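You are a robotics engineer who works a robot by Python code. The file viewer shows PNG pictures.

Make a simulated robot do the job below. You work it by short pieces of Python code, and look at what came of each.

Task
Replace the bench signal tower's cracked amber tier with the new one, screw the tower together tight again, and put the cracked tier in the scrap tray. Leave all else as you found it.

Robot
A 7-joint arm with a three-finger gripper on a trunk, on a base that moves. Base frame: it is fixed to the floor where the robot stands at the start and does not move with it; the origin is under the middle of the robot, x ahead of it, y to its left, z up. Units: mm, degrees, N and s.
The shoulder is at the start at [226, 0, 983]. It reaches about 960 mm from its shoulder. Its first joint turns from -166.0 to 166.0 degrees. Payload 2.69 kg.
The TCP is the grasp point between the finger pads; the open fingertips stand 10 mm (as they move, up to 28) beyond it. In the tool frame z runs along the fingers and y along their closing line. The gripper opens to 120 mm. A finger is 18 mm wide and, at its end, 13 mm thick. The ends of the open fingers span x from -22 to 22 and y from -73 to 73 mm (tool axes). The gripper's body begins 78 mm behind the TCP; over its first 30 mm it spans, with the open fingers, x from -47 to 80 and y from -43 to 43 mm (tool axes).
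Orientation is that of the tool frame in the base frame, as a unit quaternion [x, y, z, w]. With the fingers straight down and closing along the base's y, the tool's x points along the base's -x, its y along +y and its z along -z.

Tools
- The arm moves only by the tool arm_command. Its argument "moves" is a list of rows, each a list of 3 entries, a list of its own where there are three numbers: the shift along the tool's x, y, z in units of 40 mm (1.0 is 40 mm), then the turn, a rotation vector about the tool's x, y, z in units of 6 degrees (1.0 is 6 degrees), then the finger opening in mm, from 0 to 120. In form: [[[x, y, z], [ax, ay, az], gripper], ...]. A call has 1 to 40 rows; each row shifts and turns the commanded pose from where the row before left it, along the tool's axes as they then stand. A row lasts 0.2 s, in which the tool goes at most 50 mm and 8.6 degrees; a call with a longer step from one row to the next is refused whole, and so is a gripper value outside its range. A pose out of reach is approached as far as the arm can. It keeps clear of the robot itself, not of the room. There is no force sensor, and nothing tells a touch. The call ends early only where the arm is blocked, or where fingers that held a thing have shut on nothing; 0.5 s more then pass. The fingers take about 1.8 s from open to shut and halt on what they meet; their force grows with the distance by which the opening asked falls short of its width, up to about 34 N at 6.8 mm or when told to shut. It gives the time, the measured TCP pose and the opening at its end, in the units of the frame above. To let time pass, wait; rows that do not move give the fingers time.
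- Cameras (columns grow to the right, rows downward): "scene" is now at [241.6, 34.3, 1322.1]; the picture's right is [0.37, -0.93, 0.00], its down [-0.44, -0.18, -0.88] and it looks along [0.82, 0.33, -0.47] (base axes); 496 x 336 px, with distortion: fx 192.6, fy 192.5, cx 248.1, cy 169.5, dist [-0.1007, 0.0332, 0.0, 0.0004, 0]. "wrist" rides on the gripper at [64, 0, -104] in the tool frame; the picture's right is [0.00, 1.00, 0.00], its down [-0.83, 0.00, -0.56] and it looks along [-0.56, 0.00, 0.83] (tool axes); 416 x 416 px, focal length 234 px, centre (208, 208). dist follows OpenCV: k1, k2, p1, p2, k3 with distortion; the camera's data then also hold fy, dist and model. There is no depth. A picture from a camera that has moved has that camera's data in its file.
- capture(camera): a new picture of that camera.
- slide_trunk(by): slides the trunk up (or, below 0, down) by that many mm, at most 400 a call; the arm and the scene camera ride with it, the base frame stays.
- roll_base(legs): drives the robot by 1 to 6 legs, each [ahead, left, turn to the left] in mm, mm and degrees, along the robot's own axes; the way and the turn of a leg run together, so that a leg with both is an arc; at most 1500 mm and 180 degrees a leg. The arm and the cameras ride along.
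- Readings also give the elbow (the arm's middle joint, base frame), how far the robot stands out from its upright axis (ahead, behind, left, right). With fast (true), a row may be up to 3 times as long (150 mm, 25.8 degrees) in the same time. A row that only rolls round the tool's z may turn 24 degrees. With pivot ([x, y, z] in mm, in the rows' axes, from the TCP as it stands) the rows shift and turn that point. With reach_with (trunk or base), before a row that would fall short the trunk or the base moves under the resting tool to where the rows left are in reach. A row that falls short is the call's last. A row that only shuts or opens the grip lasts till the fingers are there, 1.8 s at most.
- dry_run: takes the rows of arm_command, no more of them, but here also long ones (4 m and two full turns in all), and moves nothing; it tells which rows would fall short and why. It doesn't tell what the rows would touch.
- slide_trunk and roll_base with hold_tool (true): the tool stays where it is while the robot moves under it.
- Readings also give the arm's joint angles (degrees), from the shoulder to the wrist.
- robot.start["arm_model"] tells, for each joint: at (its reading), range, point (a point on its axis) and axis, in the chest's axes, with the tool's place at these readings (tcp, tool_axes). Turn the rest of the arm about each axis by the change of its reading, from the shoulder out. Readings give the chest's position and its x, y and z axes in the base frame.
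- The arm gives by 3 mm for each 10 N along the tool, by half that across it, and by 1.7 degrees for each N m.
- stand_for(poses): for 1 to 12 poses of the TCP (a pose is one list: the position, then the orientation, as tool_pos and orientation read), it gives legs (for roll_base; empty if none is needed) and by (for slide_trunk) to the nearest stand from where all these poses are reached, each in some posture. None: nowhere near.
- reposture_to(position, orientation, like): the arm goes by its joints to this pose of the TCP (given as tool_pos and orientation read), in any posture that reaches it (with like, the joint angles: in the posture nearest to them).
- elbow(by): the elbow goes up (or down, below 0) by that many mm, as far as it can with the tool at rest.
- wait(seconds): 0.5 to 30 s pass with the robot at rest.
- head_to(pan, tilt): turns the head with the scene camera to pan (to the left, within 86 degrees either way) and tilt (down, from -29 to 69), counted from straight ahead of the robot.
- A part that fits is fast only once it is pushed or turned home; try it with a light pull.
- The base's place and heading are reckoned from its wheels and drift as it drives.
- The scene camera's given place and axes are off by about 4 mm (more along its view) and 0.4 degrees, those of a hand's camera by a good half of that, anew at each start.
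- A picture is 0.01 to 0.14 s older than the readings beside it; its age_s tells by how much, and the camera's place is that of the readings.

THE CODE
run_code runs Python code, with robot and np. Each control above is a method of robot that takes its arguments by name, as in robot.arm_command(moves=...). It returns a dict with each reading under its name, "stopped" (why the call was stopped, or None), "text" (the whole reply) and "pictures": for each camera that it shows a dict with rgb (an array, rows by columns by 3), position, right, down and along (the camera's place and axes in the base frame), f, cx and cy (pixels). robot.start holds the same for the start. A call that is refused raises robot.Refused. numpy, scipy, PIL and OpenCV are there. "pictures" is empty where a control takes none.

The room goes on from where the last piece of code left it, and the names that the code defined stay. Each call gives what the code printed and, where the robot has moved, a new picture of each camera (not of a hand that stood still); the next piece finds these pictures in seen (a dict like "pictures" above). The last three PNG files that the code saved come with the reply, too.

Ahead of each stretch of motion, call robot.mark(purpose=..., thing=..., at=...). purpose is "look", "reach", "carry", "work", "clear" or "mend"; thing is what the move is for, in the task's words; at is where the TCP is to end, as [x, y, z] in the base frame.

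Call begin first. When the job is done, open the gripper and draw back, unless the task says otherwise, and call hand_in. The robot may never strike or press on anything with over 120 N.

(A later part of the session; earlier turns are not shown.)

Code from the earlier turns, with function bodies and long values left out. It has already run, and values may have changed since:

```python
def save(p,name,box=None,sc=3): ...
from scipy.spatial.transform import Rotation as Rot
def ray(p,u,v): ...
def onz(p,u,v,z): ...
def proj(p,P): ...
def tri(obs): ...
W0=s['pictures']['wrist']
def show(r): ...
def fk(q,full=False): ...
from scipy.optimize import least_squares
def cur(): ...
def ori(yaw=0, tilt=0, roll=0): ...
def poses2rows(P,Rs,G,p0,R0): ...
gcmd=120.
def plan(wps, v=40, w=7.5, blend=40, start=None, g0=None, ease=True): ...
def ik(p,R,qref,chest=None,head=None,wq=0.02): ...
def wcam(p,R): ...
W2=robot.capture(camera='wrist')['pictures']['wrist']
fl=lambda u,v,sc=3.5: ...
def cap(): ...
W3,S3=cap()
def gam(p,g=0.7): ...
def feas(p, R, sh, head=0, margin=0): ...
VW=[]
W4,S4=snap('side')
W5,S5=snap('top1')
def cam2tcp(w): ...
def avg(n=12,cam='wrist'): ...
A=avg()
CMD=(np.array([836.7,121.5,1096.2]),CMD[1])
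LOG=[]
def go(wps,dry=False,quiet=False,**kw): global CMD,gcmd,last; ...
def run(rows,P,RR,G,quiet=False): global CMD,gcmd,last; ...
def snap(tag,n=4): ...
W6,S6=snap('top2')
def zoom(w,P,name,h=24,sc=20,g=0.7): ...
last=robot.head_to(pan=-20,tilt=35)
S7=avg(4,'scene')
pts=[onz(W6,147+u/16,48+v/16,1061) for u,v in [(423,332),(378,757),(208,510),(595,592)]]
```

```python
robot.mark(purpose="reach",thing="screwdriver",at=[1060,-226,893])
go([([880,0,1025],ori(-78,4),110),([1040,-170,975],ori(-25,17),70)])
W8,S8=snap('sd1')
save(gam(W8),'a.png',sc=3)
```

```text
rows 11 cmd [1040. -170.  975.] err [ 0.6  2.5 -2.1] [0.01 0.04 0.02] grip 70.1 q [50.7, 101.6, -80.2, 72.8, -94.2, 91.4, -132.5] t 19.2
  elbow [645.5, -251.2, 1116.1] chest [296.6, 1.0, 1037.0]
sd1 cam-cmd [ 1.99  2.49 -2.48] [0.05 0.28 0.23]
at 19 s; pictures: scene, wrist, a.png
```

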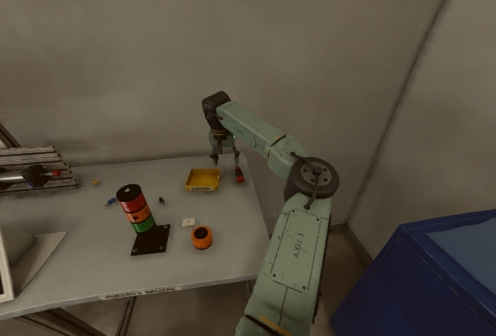

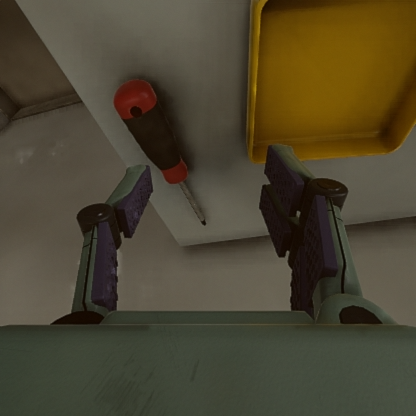

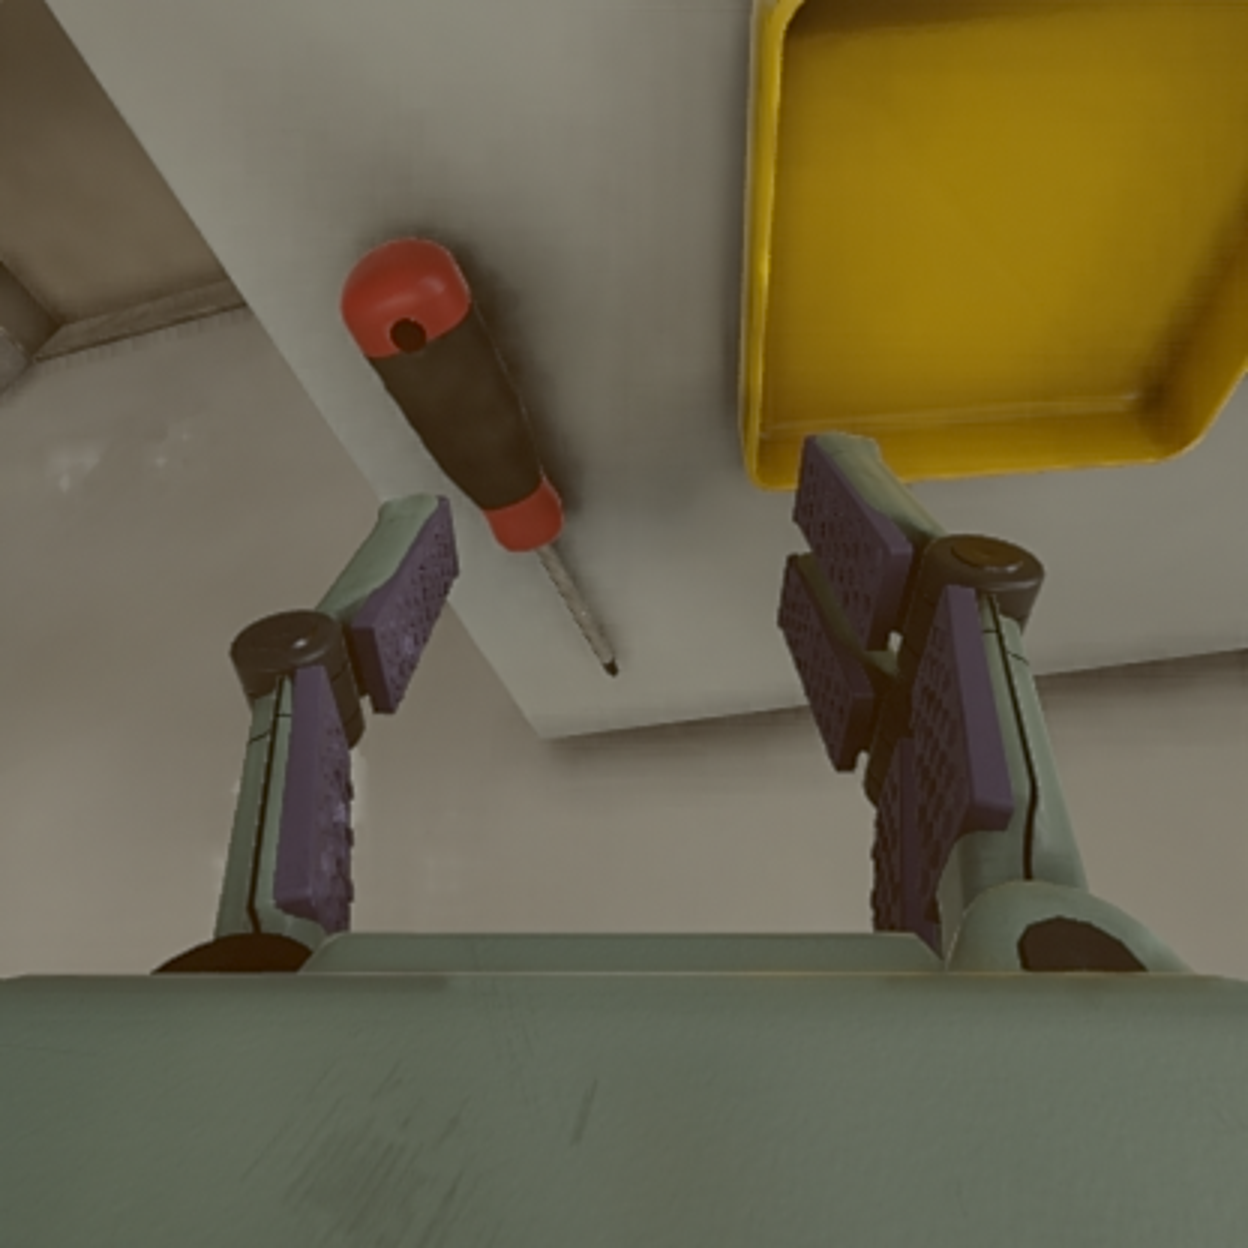

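```python
I=Rot.identity()
WT=wcam([0,0,0],I)
print(proj(WT,[[9,-60,10],[-9,-60,10],[22,60,10],[4,60,10],[-4,60,10],[-22,60,10]])*3)
def ony(p,u,v,y):
    o,r=ray(p,u,v); return o+r*(y-o[1])/r[1]
for u,v,y in [(297,535,-60),(317,610,-60),(966,467,60),(943,552,60),(930,594,60),(911,664,60),(447,498,-35),(458,570,-35),(806,437,35),(794,518,35),(789,557,35),(778,622,35),(373,628,-35),(393,712,-35)]:
    print(ony(WT,u/3,v/3,y))
print('hole',tri([(W5,507/3,888/3),(W6,918/3,902/3),(W8,408/3,335/3)]))
print('tip',tri([(W4,433/3,743/3),(W8,614/3,673/3)]))
print('sq',tri([(W4,429/3,453/3),(W6,668/3,513/3)]))
print('new',tri([(W4,224/3,399/3),(W5,331/3,503/3),(W6,457/3,624/3)]))
save(gam(W8),'a.png',(105,70,225,235),8)
save(gam(W6,.5),'b.png',(290,145,400,290),9)
save(gam(W6,.5),'c.png',(20,165,120,270),9)
```

```text
[[287.59 523.92]
 [312.52 608.94]
 [981.05 453.55]
 [953.09 548.87]
 [942.03 586.61]
 [919.66 662.9 ]]
[  5.73 -60.    12.15]
[-10.24 -60.    11.55]
[18.19 60.   13.71]
[ 1.61 60.   13.28]
[-7.88 60.   13.68]
[-24.79  60.    13.31]
[  7.28 -35.    25.25]
[ -9.09 -35.    25.36]
[18.58 35.   28.24]
[ 1.52 35.   28.28]
[-7.24 35.   27.68]
[-24.6   35.    28.85]
[  8.95 -35.   -22.95]
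[ -6.39 -35.   -23.03]
hole (array([1015.69, -217.43,  885.18]), [array([-0.12,  0.  ]), array([ 1.92, -0.13]), array([-3.17, -2.88])])
tip (array([1199.25, -246.04,  863.06]), [array([0.2 , 0.24]), array([-0.45, -0.47])])
sq (array([861.19,  15.47, 870.56]), [array([-0.1 ,  0.05]), array([ 0.05, -0.11])])
new (array([778.53, -18.64, 900.84]), [array([0.01, 0.15]), array([-0.33, -0.13]), array([ 0.27, -0.14])])
at 19 s; pictures: a.png, b.png, c.png
```

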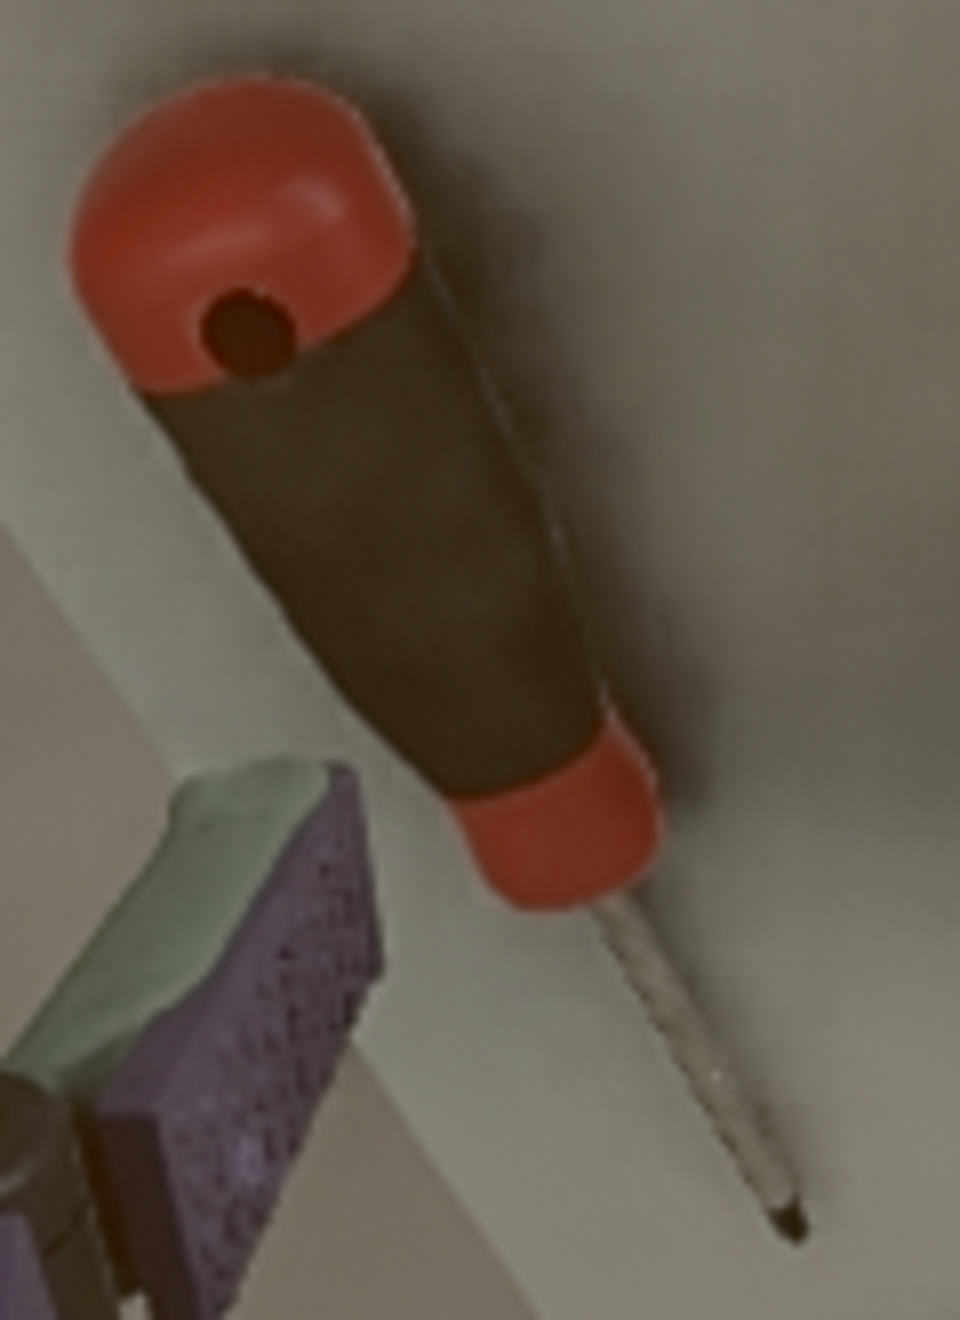

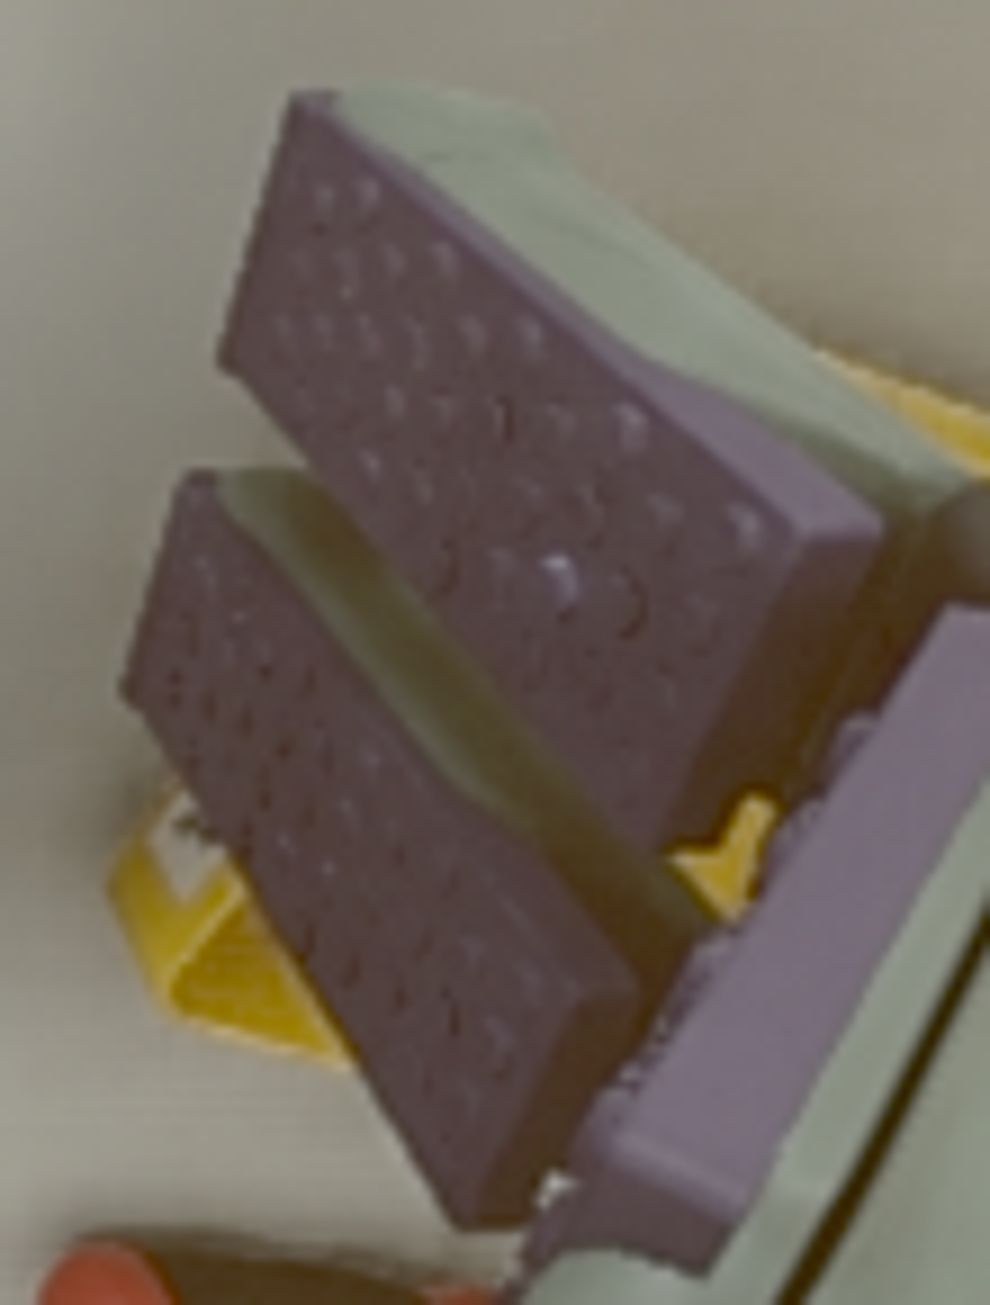

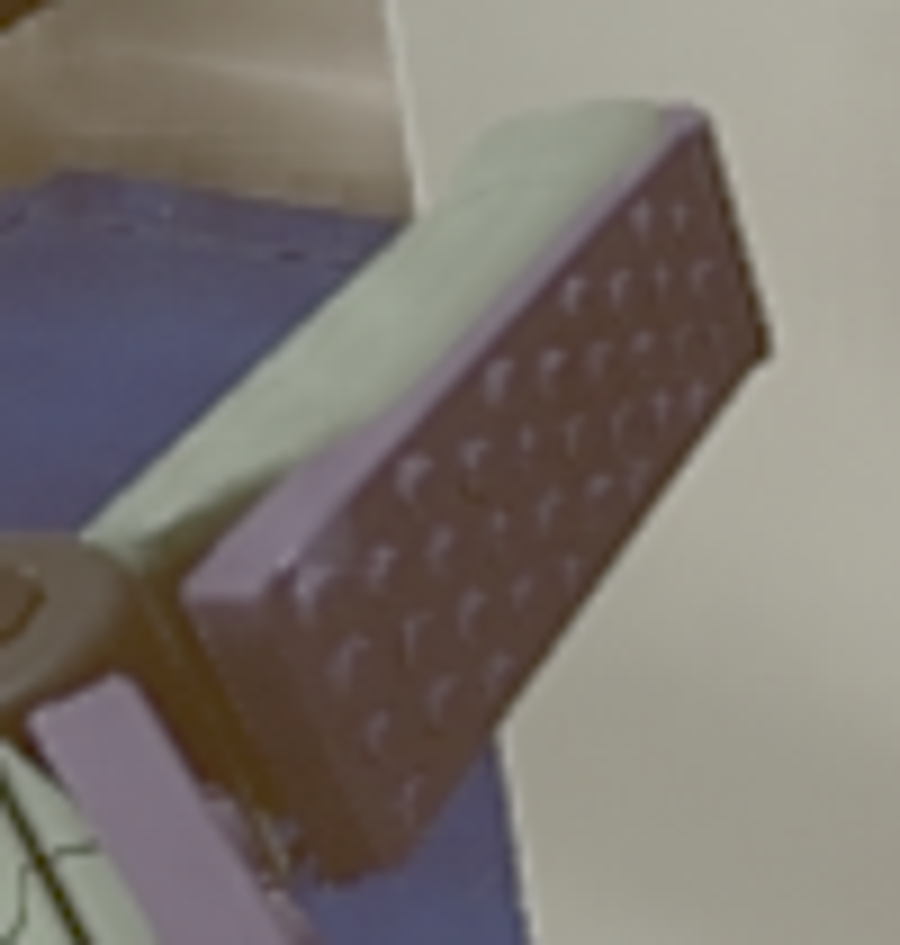

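```python
go([([1038,-222,938],ori(-9,20),60)])
W9,S9=snap('sd2')
save(gam(W9),'a.png',sc=3)
save(gam(W9),'b.png',(160,80,260,290),6)
```

```text
rows 4 cmd [1038. -222.  938.] err [ 1.4  1.  -1.5] [ 0.17 -0.11  0.07] grip 61.4 q [58.1, 96.5, -79.8, 75.2, -95.1, 83.4, -153.4] t 20.5
  elbow [613.3, -285.9, 1084.3] chest [296.6, 1.0, 1037.0]
sd2 cam-cmd [ 1.89  0.28 -2.87] [ 0.17 -0.07  0.26]
at 20 s; pictures: scene, wrist, a.png, b.png
```

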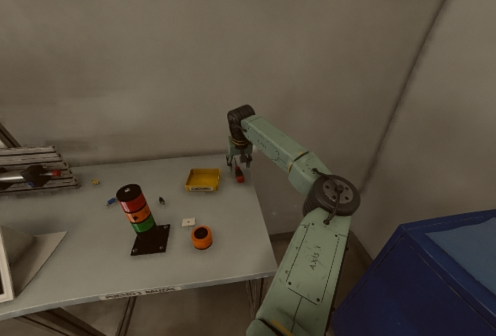

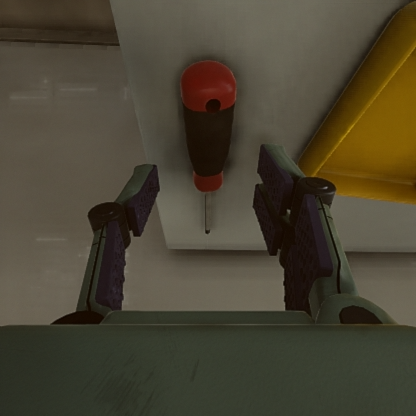

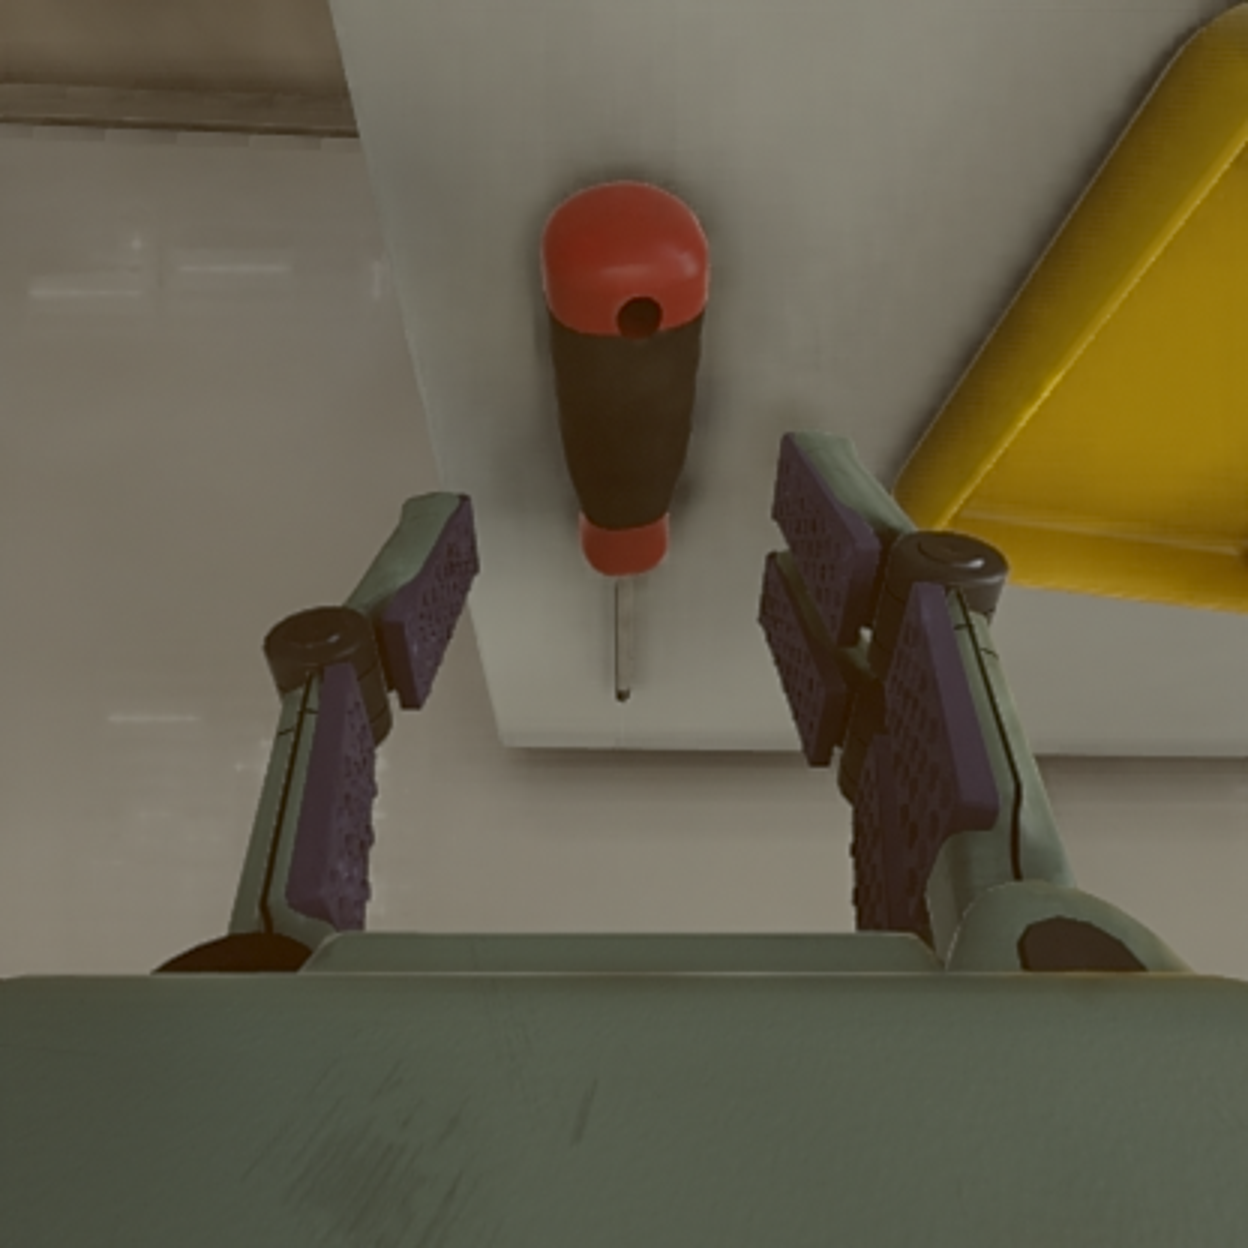

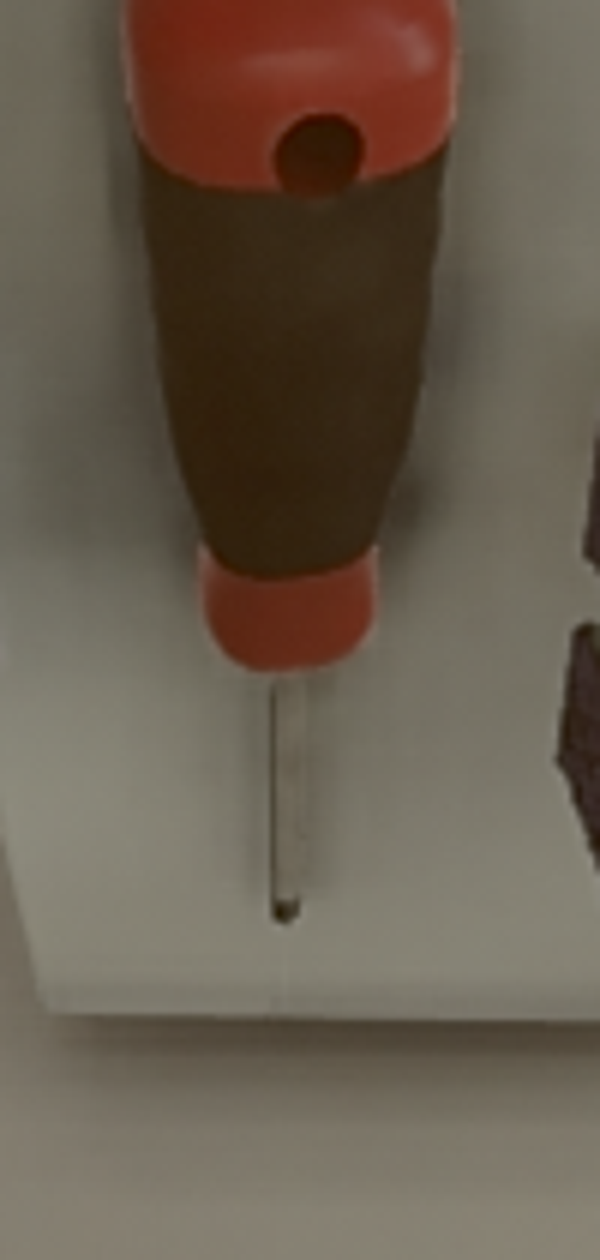

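```python
OBS={}
def ob(w,**k):
    OBS.setdefault(w['tag'],{}).update({n:np.array(v,float) for n,v in k.items()})
t3=lambda u,v:(u/3,v/3)
ob(W4,A=t3(679,219),B=t3(489,266),C=t3(708,381),screw=t3(597,765),new=t3(224,399),sq=t3(429,453),tip=t3(434,744),BR=t3(414,762),sq1=t3(409,479),sq2=t3(475,466))
ob(W5,A=t3(649,168),B=t3(511,297),C=t3(752,326),screw=(194+490/24,140+505/24),new=t3(331,503),hole=t3(507,888),sq1=t3(521,571))
ob(W6,screw=(147+398/16,48+548/16),new=t3(457,624),sq=t3(668,513),hole=t3(918,902),sq1=t3(692,561))
ob(W8,hole=(105+249/8,70+333/8),tip=(105+798/8,70+1245/8),BR=t3(542,739))
ob(W9,hole=(160+319/6,80+157/6),tip=(160+285/6,80+923/6),BR=t3(503,745))
CT=np.stack([[0,1,0],[-.8304,0,-.5572],[-.5572,0,.8304]],1)
MOUNT=np.zeros(6)
def camof(p,R,m=None):
    m=MOUNT if m is None else m
    Rc=(R*Rot.from_rotvec(np.radians(m[3:]))).as_matrix()@CT
    return dict(position=np.array(p)+R.apply(np.array([64,0,-104.])+m[:3]),right=Rc[:,0],down=Rc[:,1],along=Rc[:,2],f=234.2,cx=208,cy=208)
def pj(c,P):
    P=np.atleast_2d(P)-c['position'];z=P@c['along'];return np.stack([P@c['right']/z,P@c['down']/z],1)*c['f']+208
def prior(w):
    a,B=cam2tcp(w);return (a+w['tp'])/2,Rot.from_quat([w['tR'].as_quat()]).mean()
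FING=[(297,535,8.5,-1,0),(317,610,-8.5,-1,0),(966,467,21.5,1,0),(943,554,4.5,1,0),(930,594,-4.5,1,0),(911,665,-21.5,1,0)]
def bundle(verbose=True):
    global MOUNT,PTS
    V=[w for w in VW if w['tag'] in OBS]
    names=sorted({n for t in OBS for n in OBS[t] if sum(n in OBS[u] for u in OBS)>1})
    X0=[tri([(w,*OBS[w['tag']][n]) for w in V if n in OBS[w['tag']]])[0] for n in names]
    x0=np.r_[np.zeros(8+6*len(V)),np.ravel(X0)];pr=[prior(w) for w in V]
    def un(x):
        m=x[:6];D=x[8:8+6*len(V)].reshape(-1,6);X=dict(zip(names,x[8+6*len(V):].reshape(-1,3)))
        poses=[(p+d[:3],Rot.from_rotvec(np.radians(d[3:]))*R) for (p,R),d in zip(pr,D)]
        return m,D,X,poses
    def f(x):
        m,D,X,poses=un(x);res=[m[:3]/2,m[3:]/.25,(D[:,:3]/.7).ravel(),(D[:,3:]/.14).ravel(),[x[6]/.7,x[7]/.7]]
        for w,(p,R) in zip(V,poses):
            c=camof(p,R,m)
            for n,uv in OBS[w['tag']].items():
                if n in X: res.append((pj(c,X[n])[0]-uv)/.35)
        c=camof([0,0,0],I,m)
        for u,v,xx,sg,_ in FING: res.append((pj(c,[xx,sg*(60+x[6]),10+x[7]])[0]-[u/3,v/3])/1.0)
        return np.concatenate(res)
    so=least_squares(f,x0,loss='soft_l1',f_scale=2);m,D,X,poses=un(so.x);MOUNT=m;PTS=X
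    sd=np.sqrt(np.diag(np.linalg.inv(so.jac.T@so.jac)))
    print('mount',m,'sd',sd[:6],'fing',so.x[6:8],'cost',so.cost)
    for w,d,ps in zip(V,D,poses):
        w['pose']=ps;w['c']=camof(*ps)
        if verbose: print(w['tag'],d,'vs cmd',(ps[0]-w['cmd'][0],np.degrees((ps[1]*w['cmd'][1].inv()).as_rotvec())) if 'cmd' in w else '',{n:np.round(pj(w['c'],X[n])[0]-uv,1).tolist() for n,uv in OBS[w['tag']].items() if n in X})
    for n,s_ in zip(names,sd[8+6*len(V):].reshape(-1,3)): print(n,X[n],s_)
bundle()
```

```text
mount [ 2.94 -0.2  -2.58 -0.11 -0.03 -0.26] sd [0.54 0.5  1.08 0.16 0.14 0.13] fing [0.05 0.13] cost 6.830354060563707
side [-0.13 -0.15  0.11  0.03 -0.01  0.02] vs cmd  {'A': [0.0, -0.0], 'B': [-0.1, 0.0], 'C': [0.0, -0.0], 'screw': [-0.1, 0.0], 'new': [-0.0, -0.0], 'sq': [0.1, -0.0], 'tip': [0.1, 0.2], 'BR': [-0.1, -0.2], 'sq1': [0.0, -0.0]}
top1 [ 0.28  0.2  -0.03 -0.03 -0.07  0.  ] vs cmd (array([ 0.07, -0.18, -0.  ]), array([0.12, 0.24, 0.36])) {'A': [-0.0, 0.0], 'B': [0.1, -0.0], 'C': [-0.0, 0.0], 'screw': [0.0, -0.1], 'new': [0.1, 0.2], 'hole': [-0.1, 0.1], 'sq1': [0.1, -0.1]}
top2 [ 0.38  0.18 -0.03  0.02  0.    0.11] vs cmd (array([ 1.09, -1.04, -2.07]), array([0.02, 0.17, 0.19])) {'screw': [0.0, -0.0], 'new': [-0.1, -0.1], 'sq': [-0.0, 0.1], 'hole': [0.3, -0.2], 'sq1': [-0.0, 0.1]}
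sd1 [-0.33 -0.24 -0.35  0.03  0.12  0.04] vs cmd (array([ 0.97,  2.26, -2.64]), array([0.03, 0.16, 0.05])) {'hole': [-0.1, 0.1], 'tip': [0.0, -0.2], 'BR': [0.0, -0.1]}
sd2 [-0.2   0.    0.3  -0.03 -0.08 -0.04] vs cmd (array([ 1.45,  0.64, -1.88]), array([ 0.13, -0.19,  0.03])) {'hole': [0.0, -0.1], 'tip': [-0.1, 0.1], 'BR': [-0.0, 0.1]}
A [803.85 175.56 867.98] [0.97 0.8  1.94]
B [789.61 101.07 868.05] [0.89 0.9  1.9 ]
BR [1252.13 -315.31  853.92] [4.28 2.2  2.9 ]
C [878.09 161.33 868.46] [1.23 0.8  2.07]
hole [1013.95 -214.02  888.94] [1.05 0.8  1.67]
new [777.76 -19.91 898.1 ] [0.78 1.18 1.54]
screw [ 834.39  130.86 1062.37] [0.65 0.56 0.99]
sq [862.79  14.4  866.45] [0.9  1.18 1.92]
sq1 [874.11  -8.19 866.22] [0.9  1.29 1.97]
tip [1202.05 -246.43  862.91] [2.99 1.2  2.33]
at 20 s; pictures: none, as the robot has not moved
```

```python
def midray(c,a,b):
    o,r1=ray(c,*a);o,r2=ray(c,*b);m=r1+r2;return m/np.linalg.norm(m)
c8,c9=W8['c'],W9['c']
z8=lambda u,v:(105+u/8,70+v/8); z9=lambda u,v:(160+u/6,80+v/6)
n8=np.cross(midray(c8,z8(112,352),z8(408,205)),ray(c8,*z8(796,1240))[1]);n9=np.cross(midray(c9,z9(126,40),z9(460,40)),ray(c9,*z9(285,915))[1])
n8/=np.linalg.norm(n8);n9/=np.linalg.norm(n9)
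ax=np.cross(n8,n9);ax/=np.linalg.norm(ax);ax*=np.sign(ax[0])
P0=np.linalg.solve([n8,n9,[1,0,0]],[n8@c8['position'],n9@c9['position'],1014]);print(ax,np.degrees(np.arcsin(ax[2])),P0)
def linedist(c,uv,P0,ax):
    o,r=ray(c,*uv);n=np.cross(r,ax);n/=np.linalg.norm(n);d=(o-P0)@n
    t=np.linalg.lstsq(np.stack([ax,-r],1),o-P0,rcond=None)[0];return t[0],d
for a,b in [((126,40),(460,40)),((138,140),(448,140)),((148,250),(437,250)),((157,350),(424,350)),((168,420),(414,420)),((183,480),(394,480)),((205,540),(377,540)),((200,570),(378,570)),((204,620),(374,620)),((272,750),(305,750))]:
    t1,d1=linedist(c9,z9(*a),P0,ax);t2,d2=linedist(c9,z9(*b),P0,ax);t=(t1+t2)/2;print(round(t,1),round(d1,1),round(d2,1),P0+ax*t,(P0+ax*t)[2]-abs(d1-d2)/2)
print('tip',linedist(c9,z9(285,923),P0,ax),linedist(c8,z8(798,1245),P0,ax))
# bench height by the right edge seen in W6, W8, W9, and the front edge in W5, W6
for z in (850,853,856,859):
    out=[]
    for w,uv in [(W6,(240,827)),(W6,(880,907)),(W8,(45,0)),(W8,(380,500)),(W9,(330,0)),(W9,(440,470)),(W9,(503,745)),(W5,(300,768))]:
        P=onz(w['c'],uv[0]/3,uv[1]/3,z);out.append(P[0]*np.sin(np.radians(10.7))+P[1]*np.cos(np.radians(10.7)))
    print(z,np.array(out))
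```

```text
[ 0.99 -0.16 -0.06] -3.453997586714809 [1014.   -216.49  874.76]
-5.5 16.2 -16.2 [1008.6  -215.63  875.1 ] 858.9129822035359
5.1 15.9 -16.1 [1019.   -217.29  874.46] 858.4513698964863
18.4 15.9 -16.2 [1032.1  -219.36  873.66] 857.574502790194
32.4 16.0 -16.0 [1045.94 -221.56  872.81] 856.8191575471157
43.7 15.4 -15.7 [1057.04 -223.32  872.13] 856.5633183906427
54.6 14.1 -14.0 [1067.86 -225.04  871.47] 857.4214375767029
66.9 11.7 -12.4 [1079.91 -226.95  870.74] 858.6535005249712
73.1 12.7 -13.0 [1086.06 -227.93  870.36] 857.5191386553439
84.6 12.7 -13.0 [1097.37 -229.73  869.67] 856.8173239540075
122.1 2.5 -3.2 [1134.34 -235.59  867.41] 864.547646968637
tip (np.float64(189.79805791938597), np.float64(-0.01555583565093973)) (np.float64(190.68317608753253), np.float64(0.12154969120850506))
850 [-83.03 -82.92 -80.41 -80.7  -78.33 -78.12 -78.46 -82.84]
853 [-79.04 -78.94 -78.48 -78.76 -77.4  -77.19 -77.53 -79.45]
856 [-75.06 -74.95 -76.55 -76.82 -76.47 -76.27 -76.6  -76.06]
859 [-71.07 -70.97 -74.61 -74.89 -75.55 -75.35 -75.67 -72.66]
at 20 s; pictures: none, as the robot has not moved
```

```python
SD_P0,SD_ax=P0.copy(),ax.copy()
SH=np.array([396.6,1.3,1037.])
for ph in range(-40,150,15):
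    F=feas([834.4,130.9,1233]-17*np.array([np.cos(np.radians(ph)),np.sin(np.radians(ph)),0]),ori(ph,72.5,180),SH,margin=1);F=F[(F[:,2]<0)&(F[:,5]>0)]
    if len(F):
        print(ph,len(F),[F[np.argmin(abs(F[:,1]-t))].round(0).tolist() for t in (95,110)])
    else: print(ph,'none')
```

```text
-40 3 [[-43.0, 70.0, -5.0, 111.0, 95.0, 112.0, -0.0], [-43.0, 70.0, -5.0, 111.0, 95.0, 112.0, -0.0]]
-25 2 [[-43.0, 69.0, -3.0, 121.0, 107.0, 114.0, -10.0], [-43.0, 69.0, -3.0, 121.0, 107.0, 114.0, -10.0]]
-10 3 [[41.0, 119.0, -50.0, 129.0, -117.0, 113.0, 89.0], [41.0, 119.0, -50.0, 129.0, -117.0, 113.0, 89.0]]
5 20 [[36.0, 99.0, -39.0, 134.0, -126.0, 114.0, 68.0], [49.0, 110.0, -43.0, 134.0, -116.0, 100.0, 77.0]]
20 36 [[47.0, 95.0, -36.0, 135.0, -115.0, 94.0, 59.0], [66.0, 110.0, -42.0, 135.0, -106.0, 72.0, 67.0]]
35 48 [[62.0, 95.0, -39.0, 132.0, -99.0, 68.0, 45.0], [78.0, 110.0, -45.0, 132.0, -90.0, 46.0, 47.0]]
50 55 [[68.0, 95.0, -44.0, 125.0, -79.0, 53.0, 21.0], [82.0, 110.0, -51.0, 125.0, -62.0, 35.0, 12.0]]
65 54 [[68.0, 95.0, -48.0, 117.0, -55.0, 51.0, -7.0], [80.0, 110.0, -58.0, 117.0, -30.0, 39.0, -27.0]]
80 54 [[63.0, 94.0, -51.0, 106.0, -39.0, 60.0, -28.0], [74.0, 111.0, -63.0, 106.0, -13.0, 52.0, -49.0]]
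95 54 [[57.0, 96.0, -54.0, 94.0, -28.0, 72.0, -43.0], [65.0, 110.0, -68.0, 94.0, -7.0, 68.0, -59.0]]
110 52 [[47.0, 95.0, -54.0, 81.0, -24.0, 88.0, -50.0], [54.0, 110.0, -72.0, 81.0, -3.0, 84.0, -67.0]]
125 43 [[35.0, 95.0, -51.0, 67.0, -23.0, 105.0, -54.0], [43.0, 110.0, -76.0, 67.0, -0.0, 101.0, -72.0]]
140 none
at 20 s; pictures: none, as the robot has not moved
```

```python
CMD=(CMD[0]+np.array([1.2,0.6,-1.9]),CMD[1])
R_SD=ori(-9.05,14);P_SD=SD_P0+22*SD_ax-17.6*R_SD.apply([0,0,1]);print(P_SD)
robot.mark(purpose="reach",thing="screwdriver",at=P_SD.tolist())
go([(P_SD,R_SD,48)],v=22)
W10,S10=snap('sd3')
def grip(g):
    global last,gcmd
    last=robot.arm_command(moves=[[[0,0,0],[0,0,0],float(g)]]);gcmd=g
    p,R=cur();print('grip',last['grip_width'],last['stopped'],'err',p-CMD[0],np.degrees((R*CMD[1].inv()).as_rotvec()),last['clock'])
grip(0)
W11,S11=snap('sd4')
save(gam(W10),'a.png',(108,60,308,330),5);save(gam(W11),'b.png',(108,60,308,330),5)
```

```text
[1031.48 -219.26  890.52]
rows 4 cmd [1031.48 -219.26  890.52] err [ 0.02 -0.94  1.48] [ 0.16 -0.31  0.06] grip 47.4 q [56.5, 94.3, -82.7, 72.7, -94.1, 85.2, -154.6] t 21.8
  elbow [623.1, -280.9, 1068.7] chest [296.5, 0.9, 1037.1]
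sd3 cam-cmd [ 0.88 -0.35  1.36] [ 0.15 -0.29  0.25]
grip 33.4 None err [0.32 0.46 2.18] [ 0.39 -0.1   0.2 ] 22.7
sd4 cam-cmd [2.1  1.62 0.51] [ 0.32 -0.08  0.4 ]
at 23 s; pictures: scene, wrist, a.png, b.png
```

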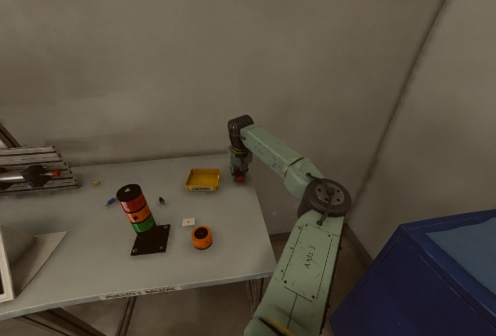

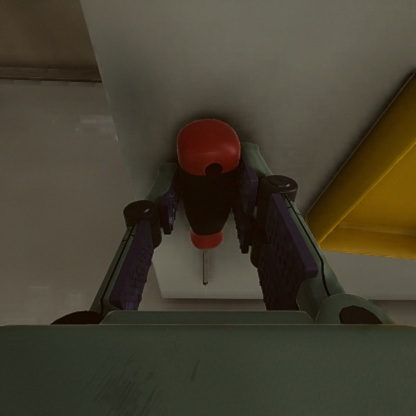

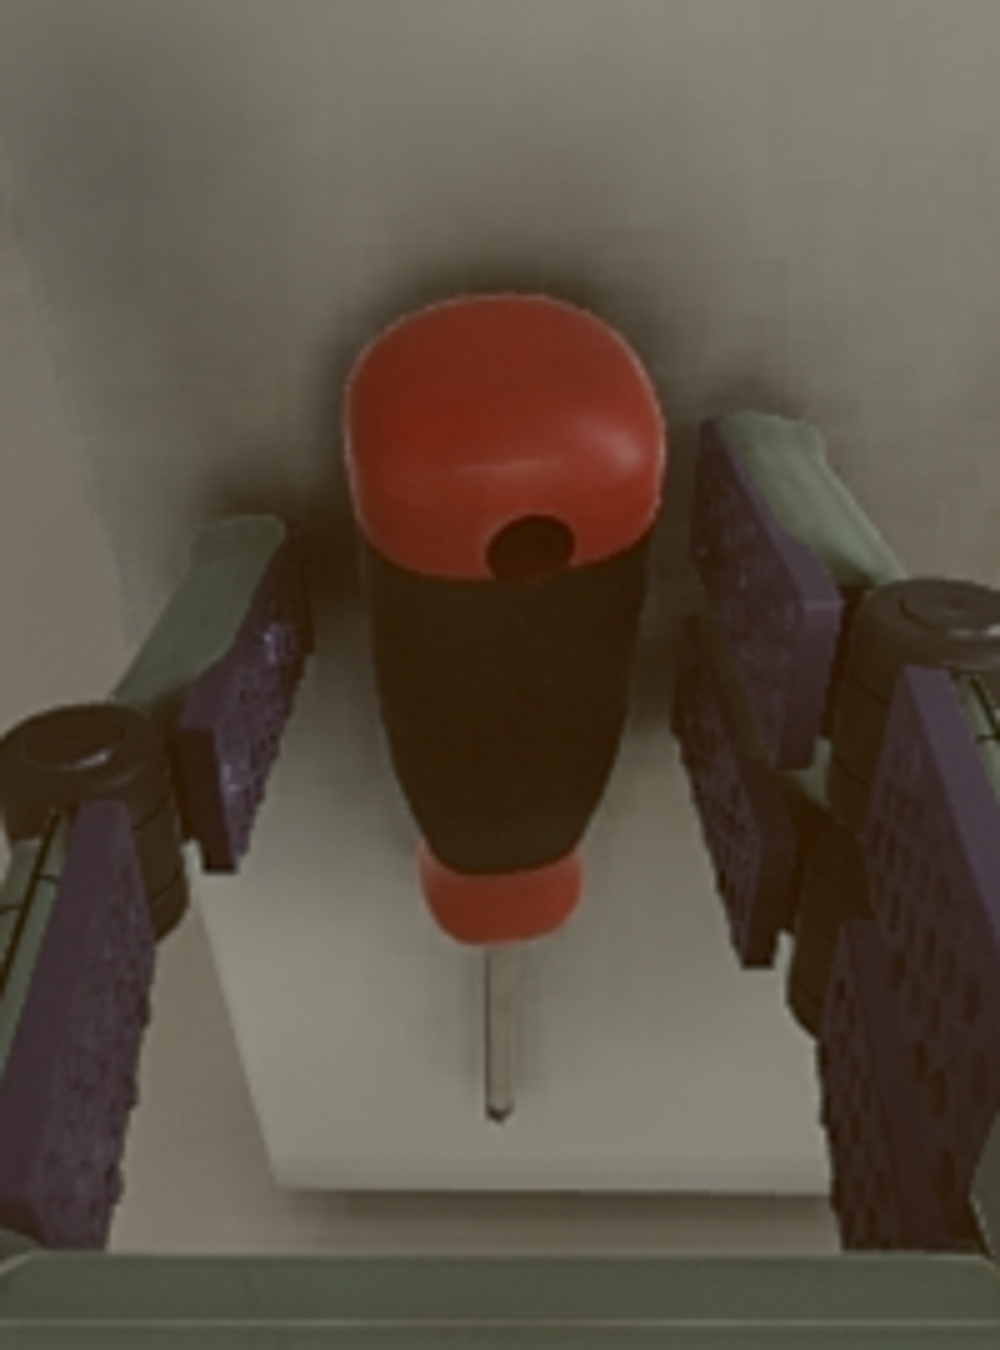

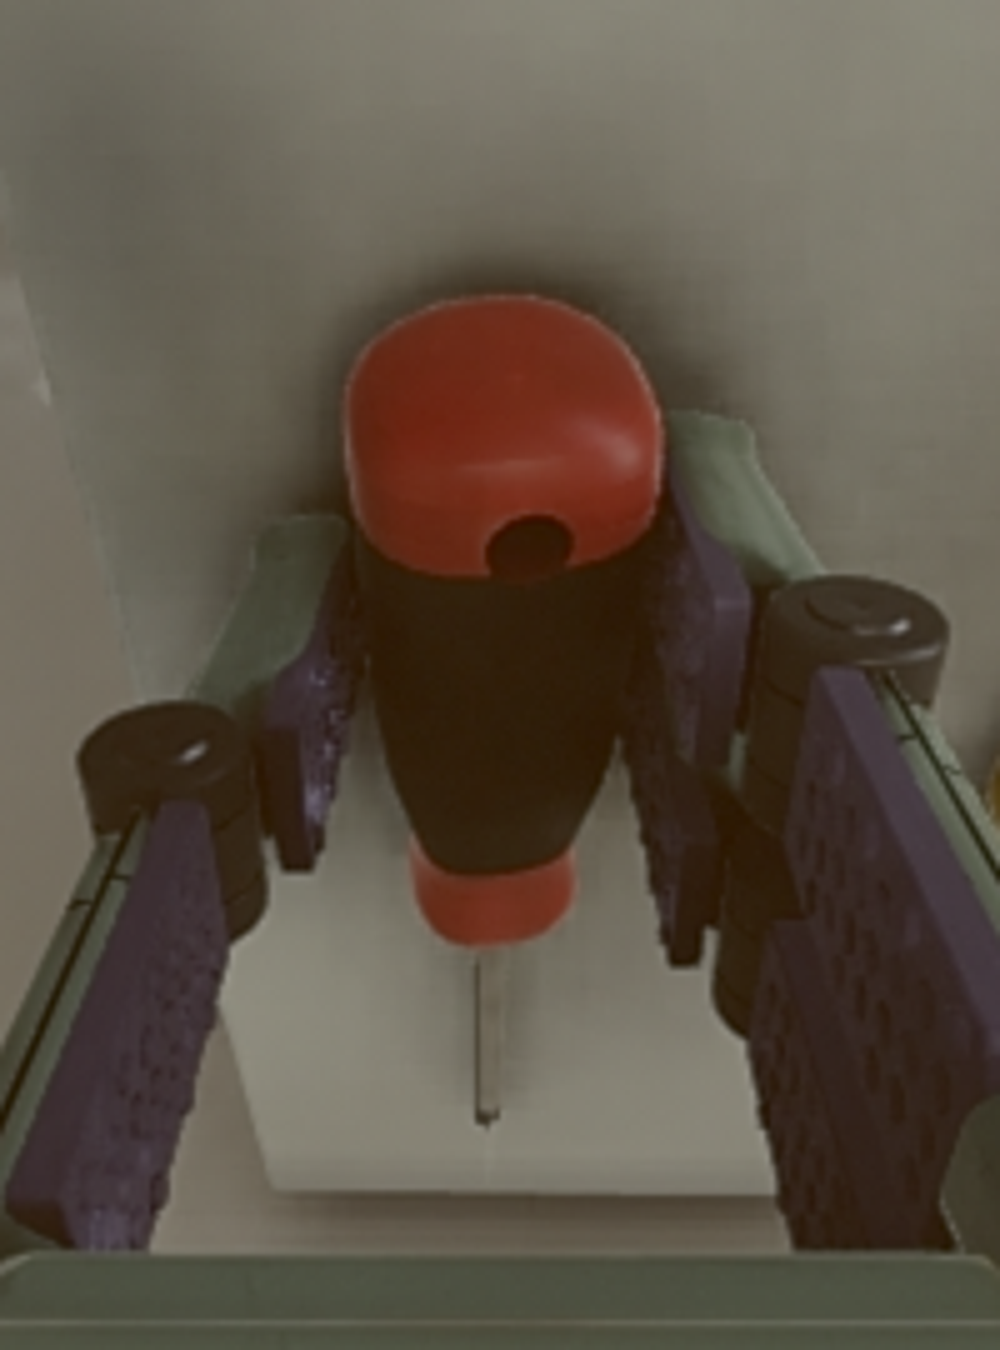

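```python
zz=lambda u,v:(108+u/5,60+v/5)
ob(W10,hole=zz(530,549),tip=zz(500,1124),BR=zz(279,1187))
bundle()
def inhand(tipuv,left,right,tbutt,hole=None):
    c=camof([0,0,0],I)
    o,r1=ray(c,*left);o,r2=ray(c,*right);m=(r1+r2);m/=np.linalg.norm(m)
    half=np.arccos(r1@r2)/2
    return o,m,half,ray(c,*tipuv)[1]
p,R=W10['pose']
tipT=R.inv().apply(PTS['tip']-p);holeT=R.inv().apply(PTS['hole']-p);print(tipT,holeT,np.linalg.norm(tipT-holeT))
cT=camof([0,0,0],I);D_TIP=np.linalg.norm(tipT-cT['position'])
o,m,half,rt=inhand(zz(500,1124),zz(345,430),zz(666,430),0);print(o+m*16.2/np.sin(half),R.inv().apply(SD_P0-5*SD_ax-p))
o,m,half,rt=inhand(zz(487,1128),zz(344,430),zz(664,430),0);BUTT=o+m*16.2/np.sin(half);TIP=o+rt*D_TIP;print(BUTT,TIP)
```

```text
mount [ 2.95 -0.19 -2.55 -0.11 -0.04 -0.25] sd [0.54 0.5  1.07 0.16 0.13 0.13] fing [0.04 0.13] cost 7.5159712572660915
side [-0.12 -0.13  0.11  0.02 -0.02  0.  ] vs cmd  {'A': [0.0, -0.0], 'B': [-0.1, 0.0], 'C': [0.0, -0.0], 'screw': [-0.1, 0.0], 'new': [-0.0, -0.0], 'sq': [0.1, -0.0], 'tip': [0.1, 0.2], 'BR': [-0.1, -0.1], 'sq1': [0.0, -0.0]}
top1 [ 0.28  0.19 -0.02 -0.03 -0.07  0.  ] vs cmd (array([ 0.07, -0.19,  0.01]), array([0.12, 0.25, 0.36])) {'A': [-0.0, 0.0], 'B': [0.1, -0.0], 'C': [-0.0, 0.0], 'screw': [0.0, -0.1], 'new': [0.0, 0.2], 'hole': [-0.1, 0.0], 'sq1': [0.1, -0.1]}
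top2 [ 0.37  0.16 -0.02  0.02  0.    0.11] vs cmd (array([ 1.07, -1.05, -2.06]), array([0.02, 0.17, 0.19])) {'screw': [0.0, -0.0], 'new': [-0.1, -0.1], 'sq': [-0.0, 0.1], 'hole': [0.3, -0.2], 'sq1': [-0.0, 0.1]}
sd1 [-0.37 -0.21 -0.35  0.02  0.11  0.04] vs cmd (array([ 0.93,  2.29, -2.63]), array([0.03, 0.15, 0.05])) {'hole': [-0.1, 0.1], 'tip': [0.1, -0.3], 'BR': [-0.0, -0.0]}
sd2 [-0.24  0.11  0.37 -0.04 -0.11  0.01] vs cmd (array([ 1.41,  0.75, -1.81]), array([ 0.13, -0.22,  0.07])) {'hole': [0.0, -0.1], 'tip': [0.1, 0.1], 'BR': [-0.1, 0.2]}
sd3 [ 0.08 -0.12 -0.09  0.02  0.04 -0.04] vs cmd (array([ 0.53, -0.76,  1.33]), array([ 0.17, -0.27,  0.02])) {'hole': [0.0, 0.0], 'tip': [-0.2, 0.1], 'BR': [0.1, -0.1]}
A [803.88 175.52 868.15] [0.95 0.77 1.92]
B [789.64 101.06 868.19] [0.87 0.87 1.88]
BR [1250.9  -314.64  854.92] [3.73 1.68 2.33]
C [878.06 161.28 868.69] [1.22 0.77 2.03]
hole [1013.89 -213.94  889.06] [1.   0.62 1.47]
new [777.77 -19.91 898.18] [0.76 1.16 1.52]
screw [ 834.39  130.85 1062.41] [0.64 0.55 0.98]
sq [862.76  14.41 866.64] [0.88 1.16 1.88]
sq1 [874.08  -8.16 866.42] [0.88 1.28 1.93]
tip [1201.   -245.84  863.69] [2.65 0.9  1.89]
[-158.76    0.93   69.34] [18.96  3.15 -1.92] 191.4929588401653
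[26.64  0.77 10.02] [26.75  0.6  10.53]
[26.52  0.62 10.37] [-159.27   -1.86   68.69]
at 23 s; pictures: none, as the robot has not moved
```

```python
def align(a,b):
    a=a/np.linalg.norm(a);b=np.array(b,float);b/=np.linalg.norm(b);c=np.cross(a,b);n=np.linalg.norm(c)
    return Rot.from_rotvec(c/n*np.arctan2(n,a@b)) if n>1e-12 else I
def dpose(T,ph):
    R=ori(ph,72.6,180);R=align(R.apply(TIP-BUTT),[0,0,-1])*R
    return np.array(T,float)-R.apply(TIP),R
SCR=PTS['screw'].copy();Z=np.array([0,0,1.])
wps=[([1020,-218,960],R_SD,0),([950,-140,1120],ori(3,42,70),0),([860,50,1262],ori(22,68,160),0),(*dpose(SCR+14*Z,25),0)]
rows,P,RR,G=plan(wps,w=8,blend=60)
q=last['joint angles']
for p,R in zip(P,RR):
    q,e=ik(p,R,q);print(p.round(),(p+R.apply(TIP)).round(),q.round(),round(e,1))
print(len(rows),robot.dry_run(moves=rows)['text'])
def drylong(poses):
    rows=poses2rows([np.array(a[0],float) for a in poses],[a[1] for a in poses],[gcmd]*len(poses),*CMD);print(robot.dry_run(moves=rows)['text'])
drylong(wps+[dpose(SCR-4*Z,ph) for ph in range(25,146,10)])
drylong(wps+[dpose(SCR-4*Z,ph) for ph in range(25,-16,-5)])
```

```text
[1028. -219.  912.] [1197. -247.  884.] [  57.   96.  -82.   73.  -93.   87. -155.] 0.0
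[1019. -215.  953.] [1188. -244.  925.] [  57.   99.  -79.   73.  -91.   90. -154.] 0.0
[1012. -208.  977.] [1178. -249.  954.] [  59.  100.  -77.   76.  -89.   90. -148.] 0.0
[1005. -201.  995.] [1167. -258.  977.] [  62.  100.  -74.   80.  -88.   89. -139.] 0.0
[ 997. -192. 1014.] [1153. -266. 1001.] [  64.  100.  -72.   84.  -88.   87. -130.] 0.0
[ 988. -182. 1033.] [1136. -272. 1023.] [  67.  100.  -69.   88.  -88.   85. -121.] 0.0
[ 980. -173. 1052.] [1118. -277. 1044.] [  69.  100.  -67.   92.  -88.   84. -112.] 0.0
[ 971. -163. 1072.] [1098. -282. 1063.] [  71.  101.  -65.   96.  -89.   82. -102.] 0.0
[ 963. -153. 1090.] [1077. -283. 1080.] [ 72. 101. -63. 100. -90.  81. -92.] 0.0
[ 954. -141. 1108.] [1054. -282. 1094.] [ 74. 102. -61. 104. -92.  80. -82.] 0.0
[ 946. -128. 1124.] [1034. -275. 1099.] [ 74. 102. -59. 106. -91.  80. -73.] 0.0
[ 937. -112. 1140.] [1017. -260. 1097.] [ 74. 102. -56. 106. -89.  79. -65.] 0.0
[ 929.  -95. 1154.] [1000. -241. 1093.] [ 74. 102. -54. 107. -87.  79. -57.] 0.0
[ 920.  -77. 1167.] [ 984. -218. 1089.] [ 74. 102. -52. 109. -86.  78. -48.] 0.0
[ 912.  -59. 1180.] [ 968. -193. 1086.] [ 74. 102. -50. 111. -85.  76. -39.] 0.0
[ 903.  -41. 1194.] [ 952. -166. 1084.] [ 74. 102. -49. 112. -85.  75. -30.] 0.0
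[ 895.  -23. 1207.] [ 937. -136. 1083.] [ 74. 102. -47. 114. -85.  73. -20.] 0.0
[ 886.   -5. 1221.] [ 923. -104. 1083.] [ 73. 103. -46. 116. -86.  71. -10.] 0.0
[ 878.   13. 1234.] [ 910.  -71. 1085.] [ 73. 103. -44. 118. -88.  70.   1.] 0.0
[ 869.   30. 1244.] [ 898.  -36. 1087.] [ 73. 104. -43. 121. -91.  68.  12.] 0.0
[ 861.   47. 1252.] [ 888.   -1. 1087.] [ 72. 105. -42. 124. -94.  67.  24.] 0.0
[ 844.   78. 1256.] [ 866.   52. 1086.] [ 70. 107. -41. 126. -96.  67.  38.] 0.0
[ 827.  108. 1252.] [ 845.  104. 1079.] [ 68. 108. -40. 130. -99.  67.  52.] 0.0
[ 818.  124. 1249.] [ 834.  131. 1076.] [  67.  108.  -40.  132. -101.   67.   59.] 0.0
24 every row is in reach
would fall short: row 17 (row 17: joint 6 at its end (1 is at the shoulder); short by 2.0 mm and 8.0 degrees; no clear posture reaches the last pose from here; it does with the base 100.0 mm ahead and 0.0 to the left; it does with the tool turned by [9.0, 7.0, -10.0] degrees about the base axes; with reach_with the robot looks for a place from which the rows are in reach)
every row is in reach
at 23 s; pictures: scene, wrist
```

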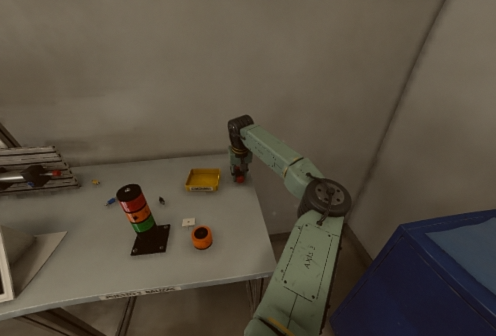

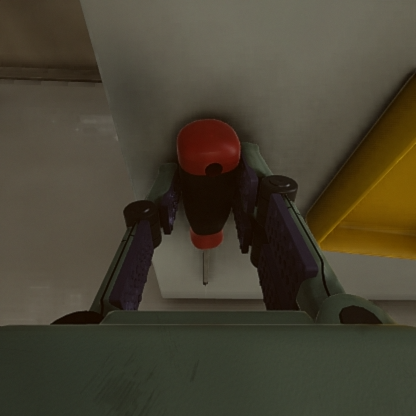

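```python
robot.mark(purpose="carry",thing="screwdriver",at=P[-1].tolist())
run(rows,P,RR,G)
W12,S12=snap('h1')
save(gam(W12),'a.png',sc=3)
save(gam(W12),'b.png',(170,235,250,315),12)
```

```text
STOPPED clock: 24.0
tool_pos: [1004.6, -198.5, 996.7]
orientation: [0.193, 0.966, 0.045, 0.165]
grip_width: 0.0
joint angles: [61.6, 99.4, -73.3, 80.5, -88.9, 88.9, -137.0]
elbow: [594.6, -294.2, 1106.1]
joints allow a turn about the tool's z of: [310.0, -30.0]
trunk travel left (down, up): [-613.0, 0.0]
robot x, y, heading: [171.8, 2.1, 0.2]
stands out: [866.0, 306.0, 306.0, 357.0]
chest position: [296.6, 1.2, 1036.1]
chest axes: [[1.0, -0.0009, -0.0002], [0.0009, 1.0, -0.0001], [0.0002, 0.0001, 1.0]]
head pan, tilt: [-20.0, 35.1]
stopped in row 5: the held thing left the tool; the commanded pose is now the measured one
rows 24 cmd [ 818.08  123.62 1248.95] err [ 186.52 -322.12 -252.25] [-105.64  -10.78   93.54] grip 0.0 q [61.6, 99.4, -73.3, 80.5, -88.9, 88.9, -137.0] t 24.0
  elbow [594.6, -294.2, 1106.1] chest [296.6, 1.2, 1036.1]
Traceback (most recent call last):
  File "code26", line 3, in <module>
    run(rows,P,RR,G)
    ~~~^^^^^^^^^^^^^
  File "code15", line 21, in run
    if last['stopped']: raise RuntimeError('stopped')
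                        ^^^^^^^^^^^^^^^^^^^^^^^^^^^^^
RuntimeError: stopped
at 24 s; pictures: scene, wrist
```

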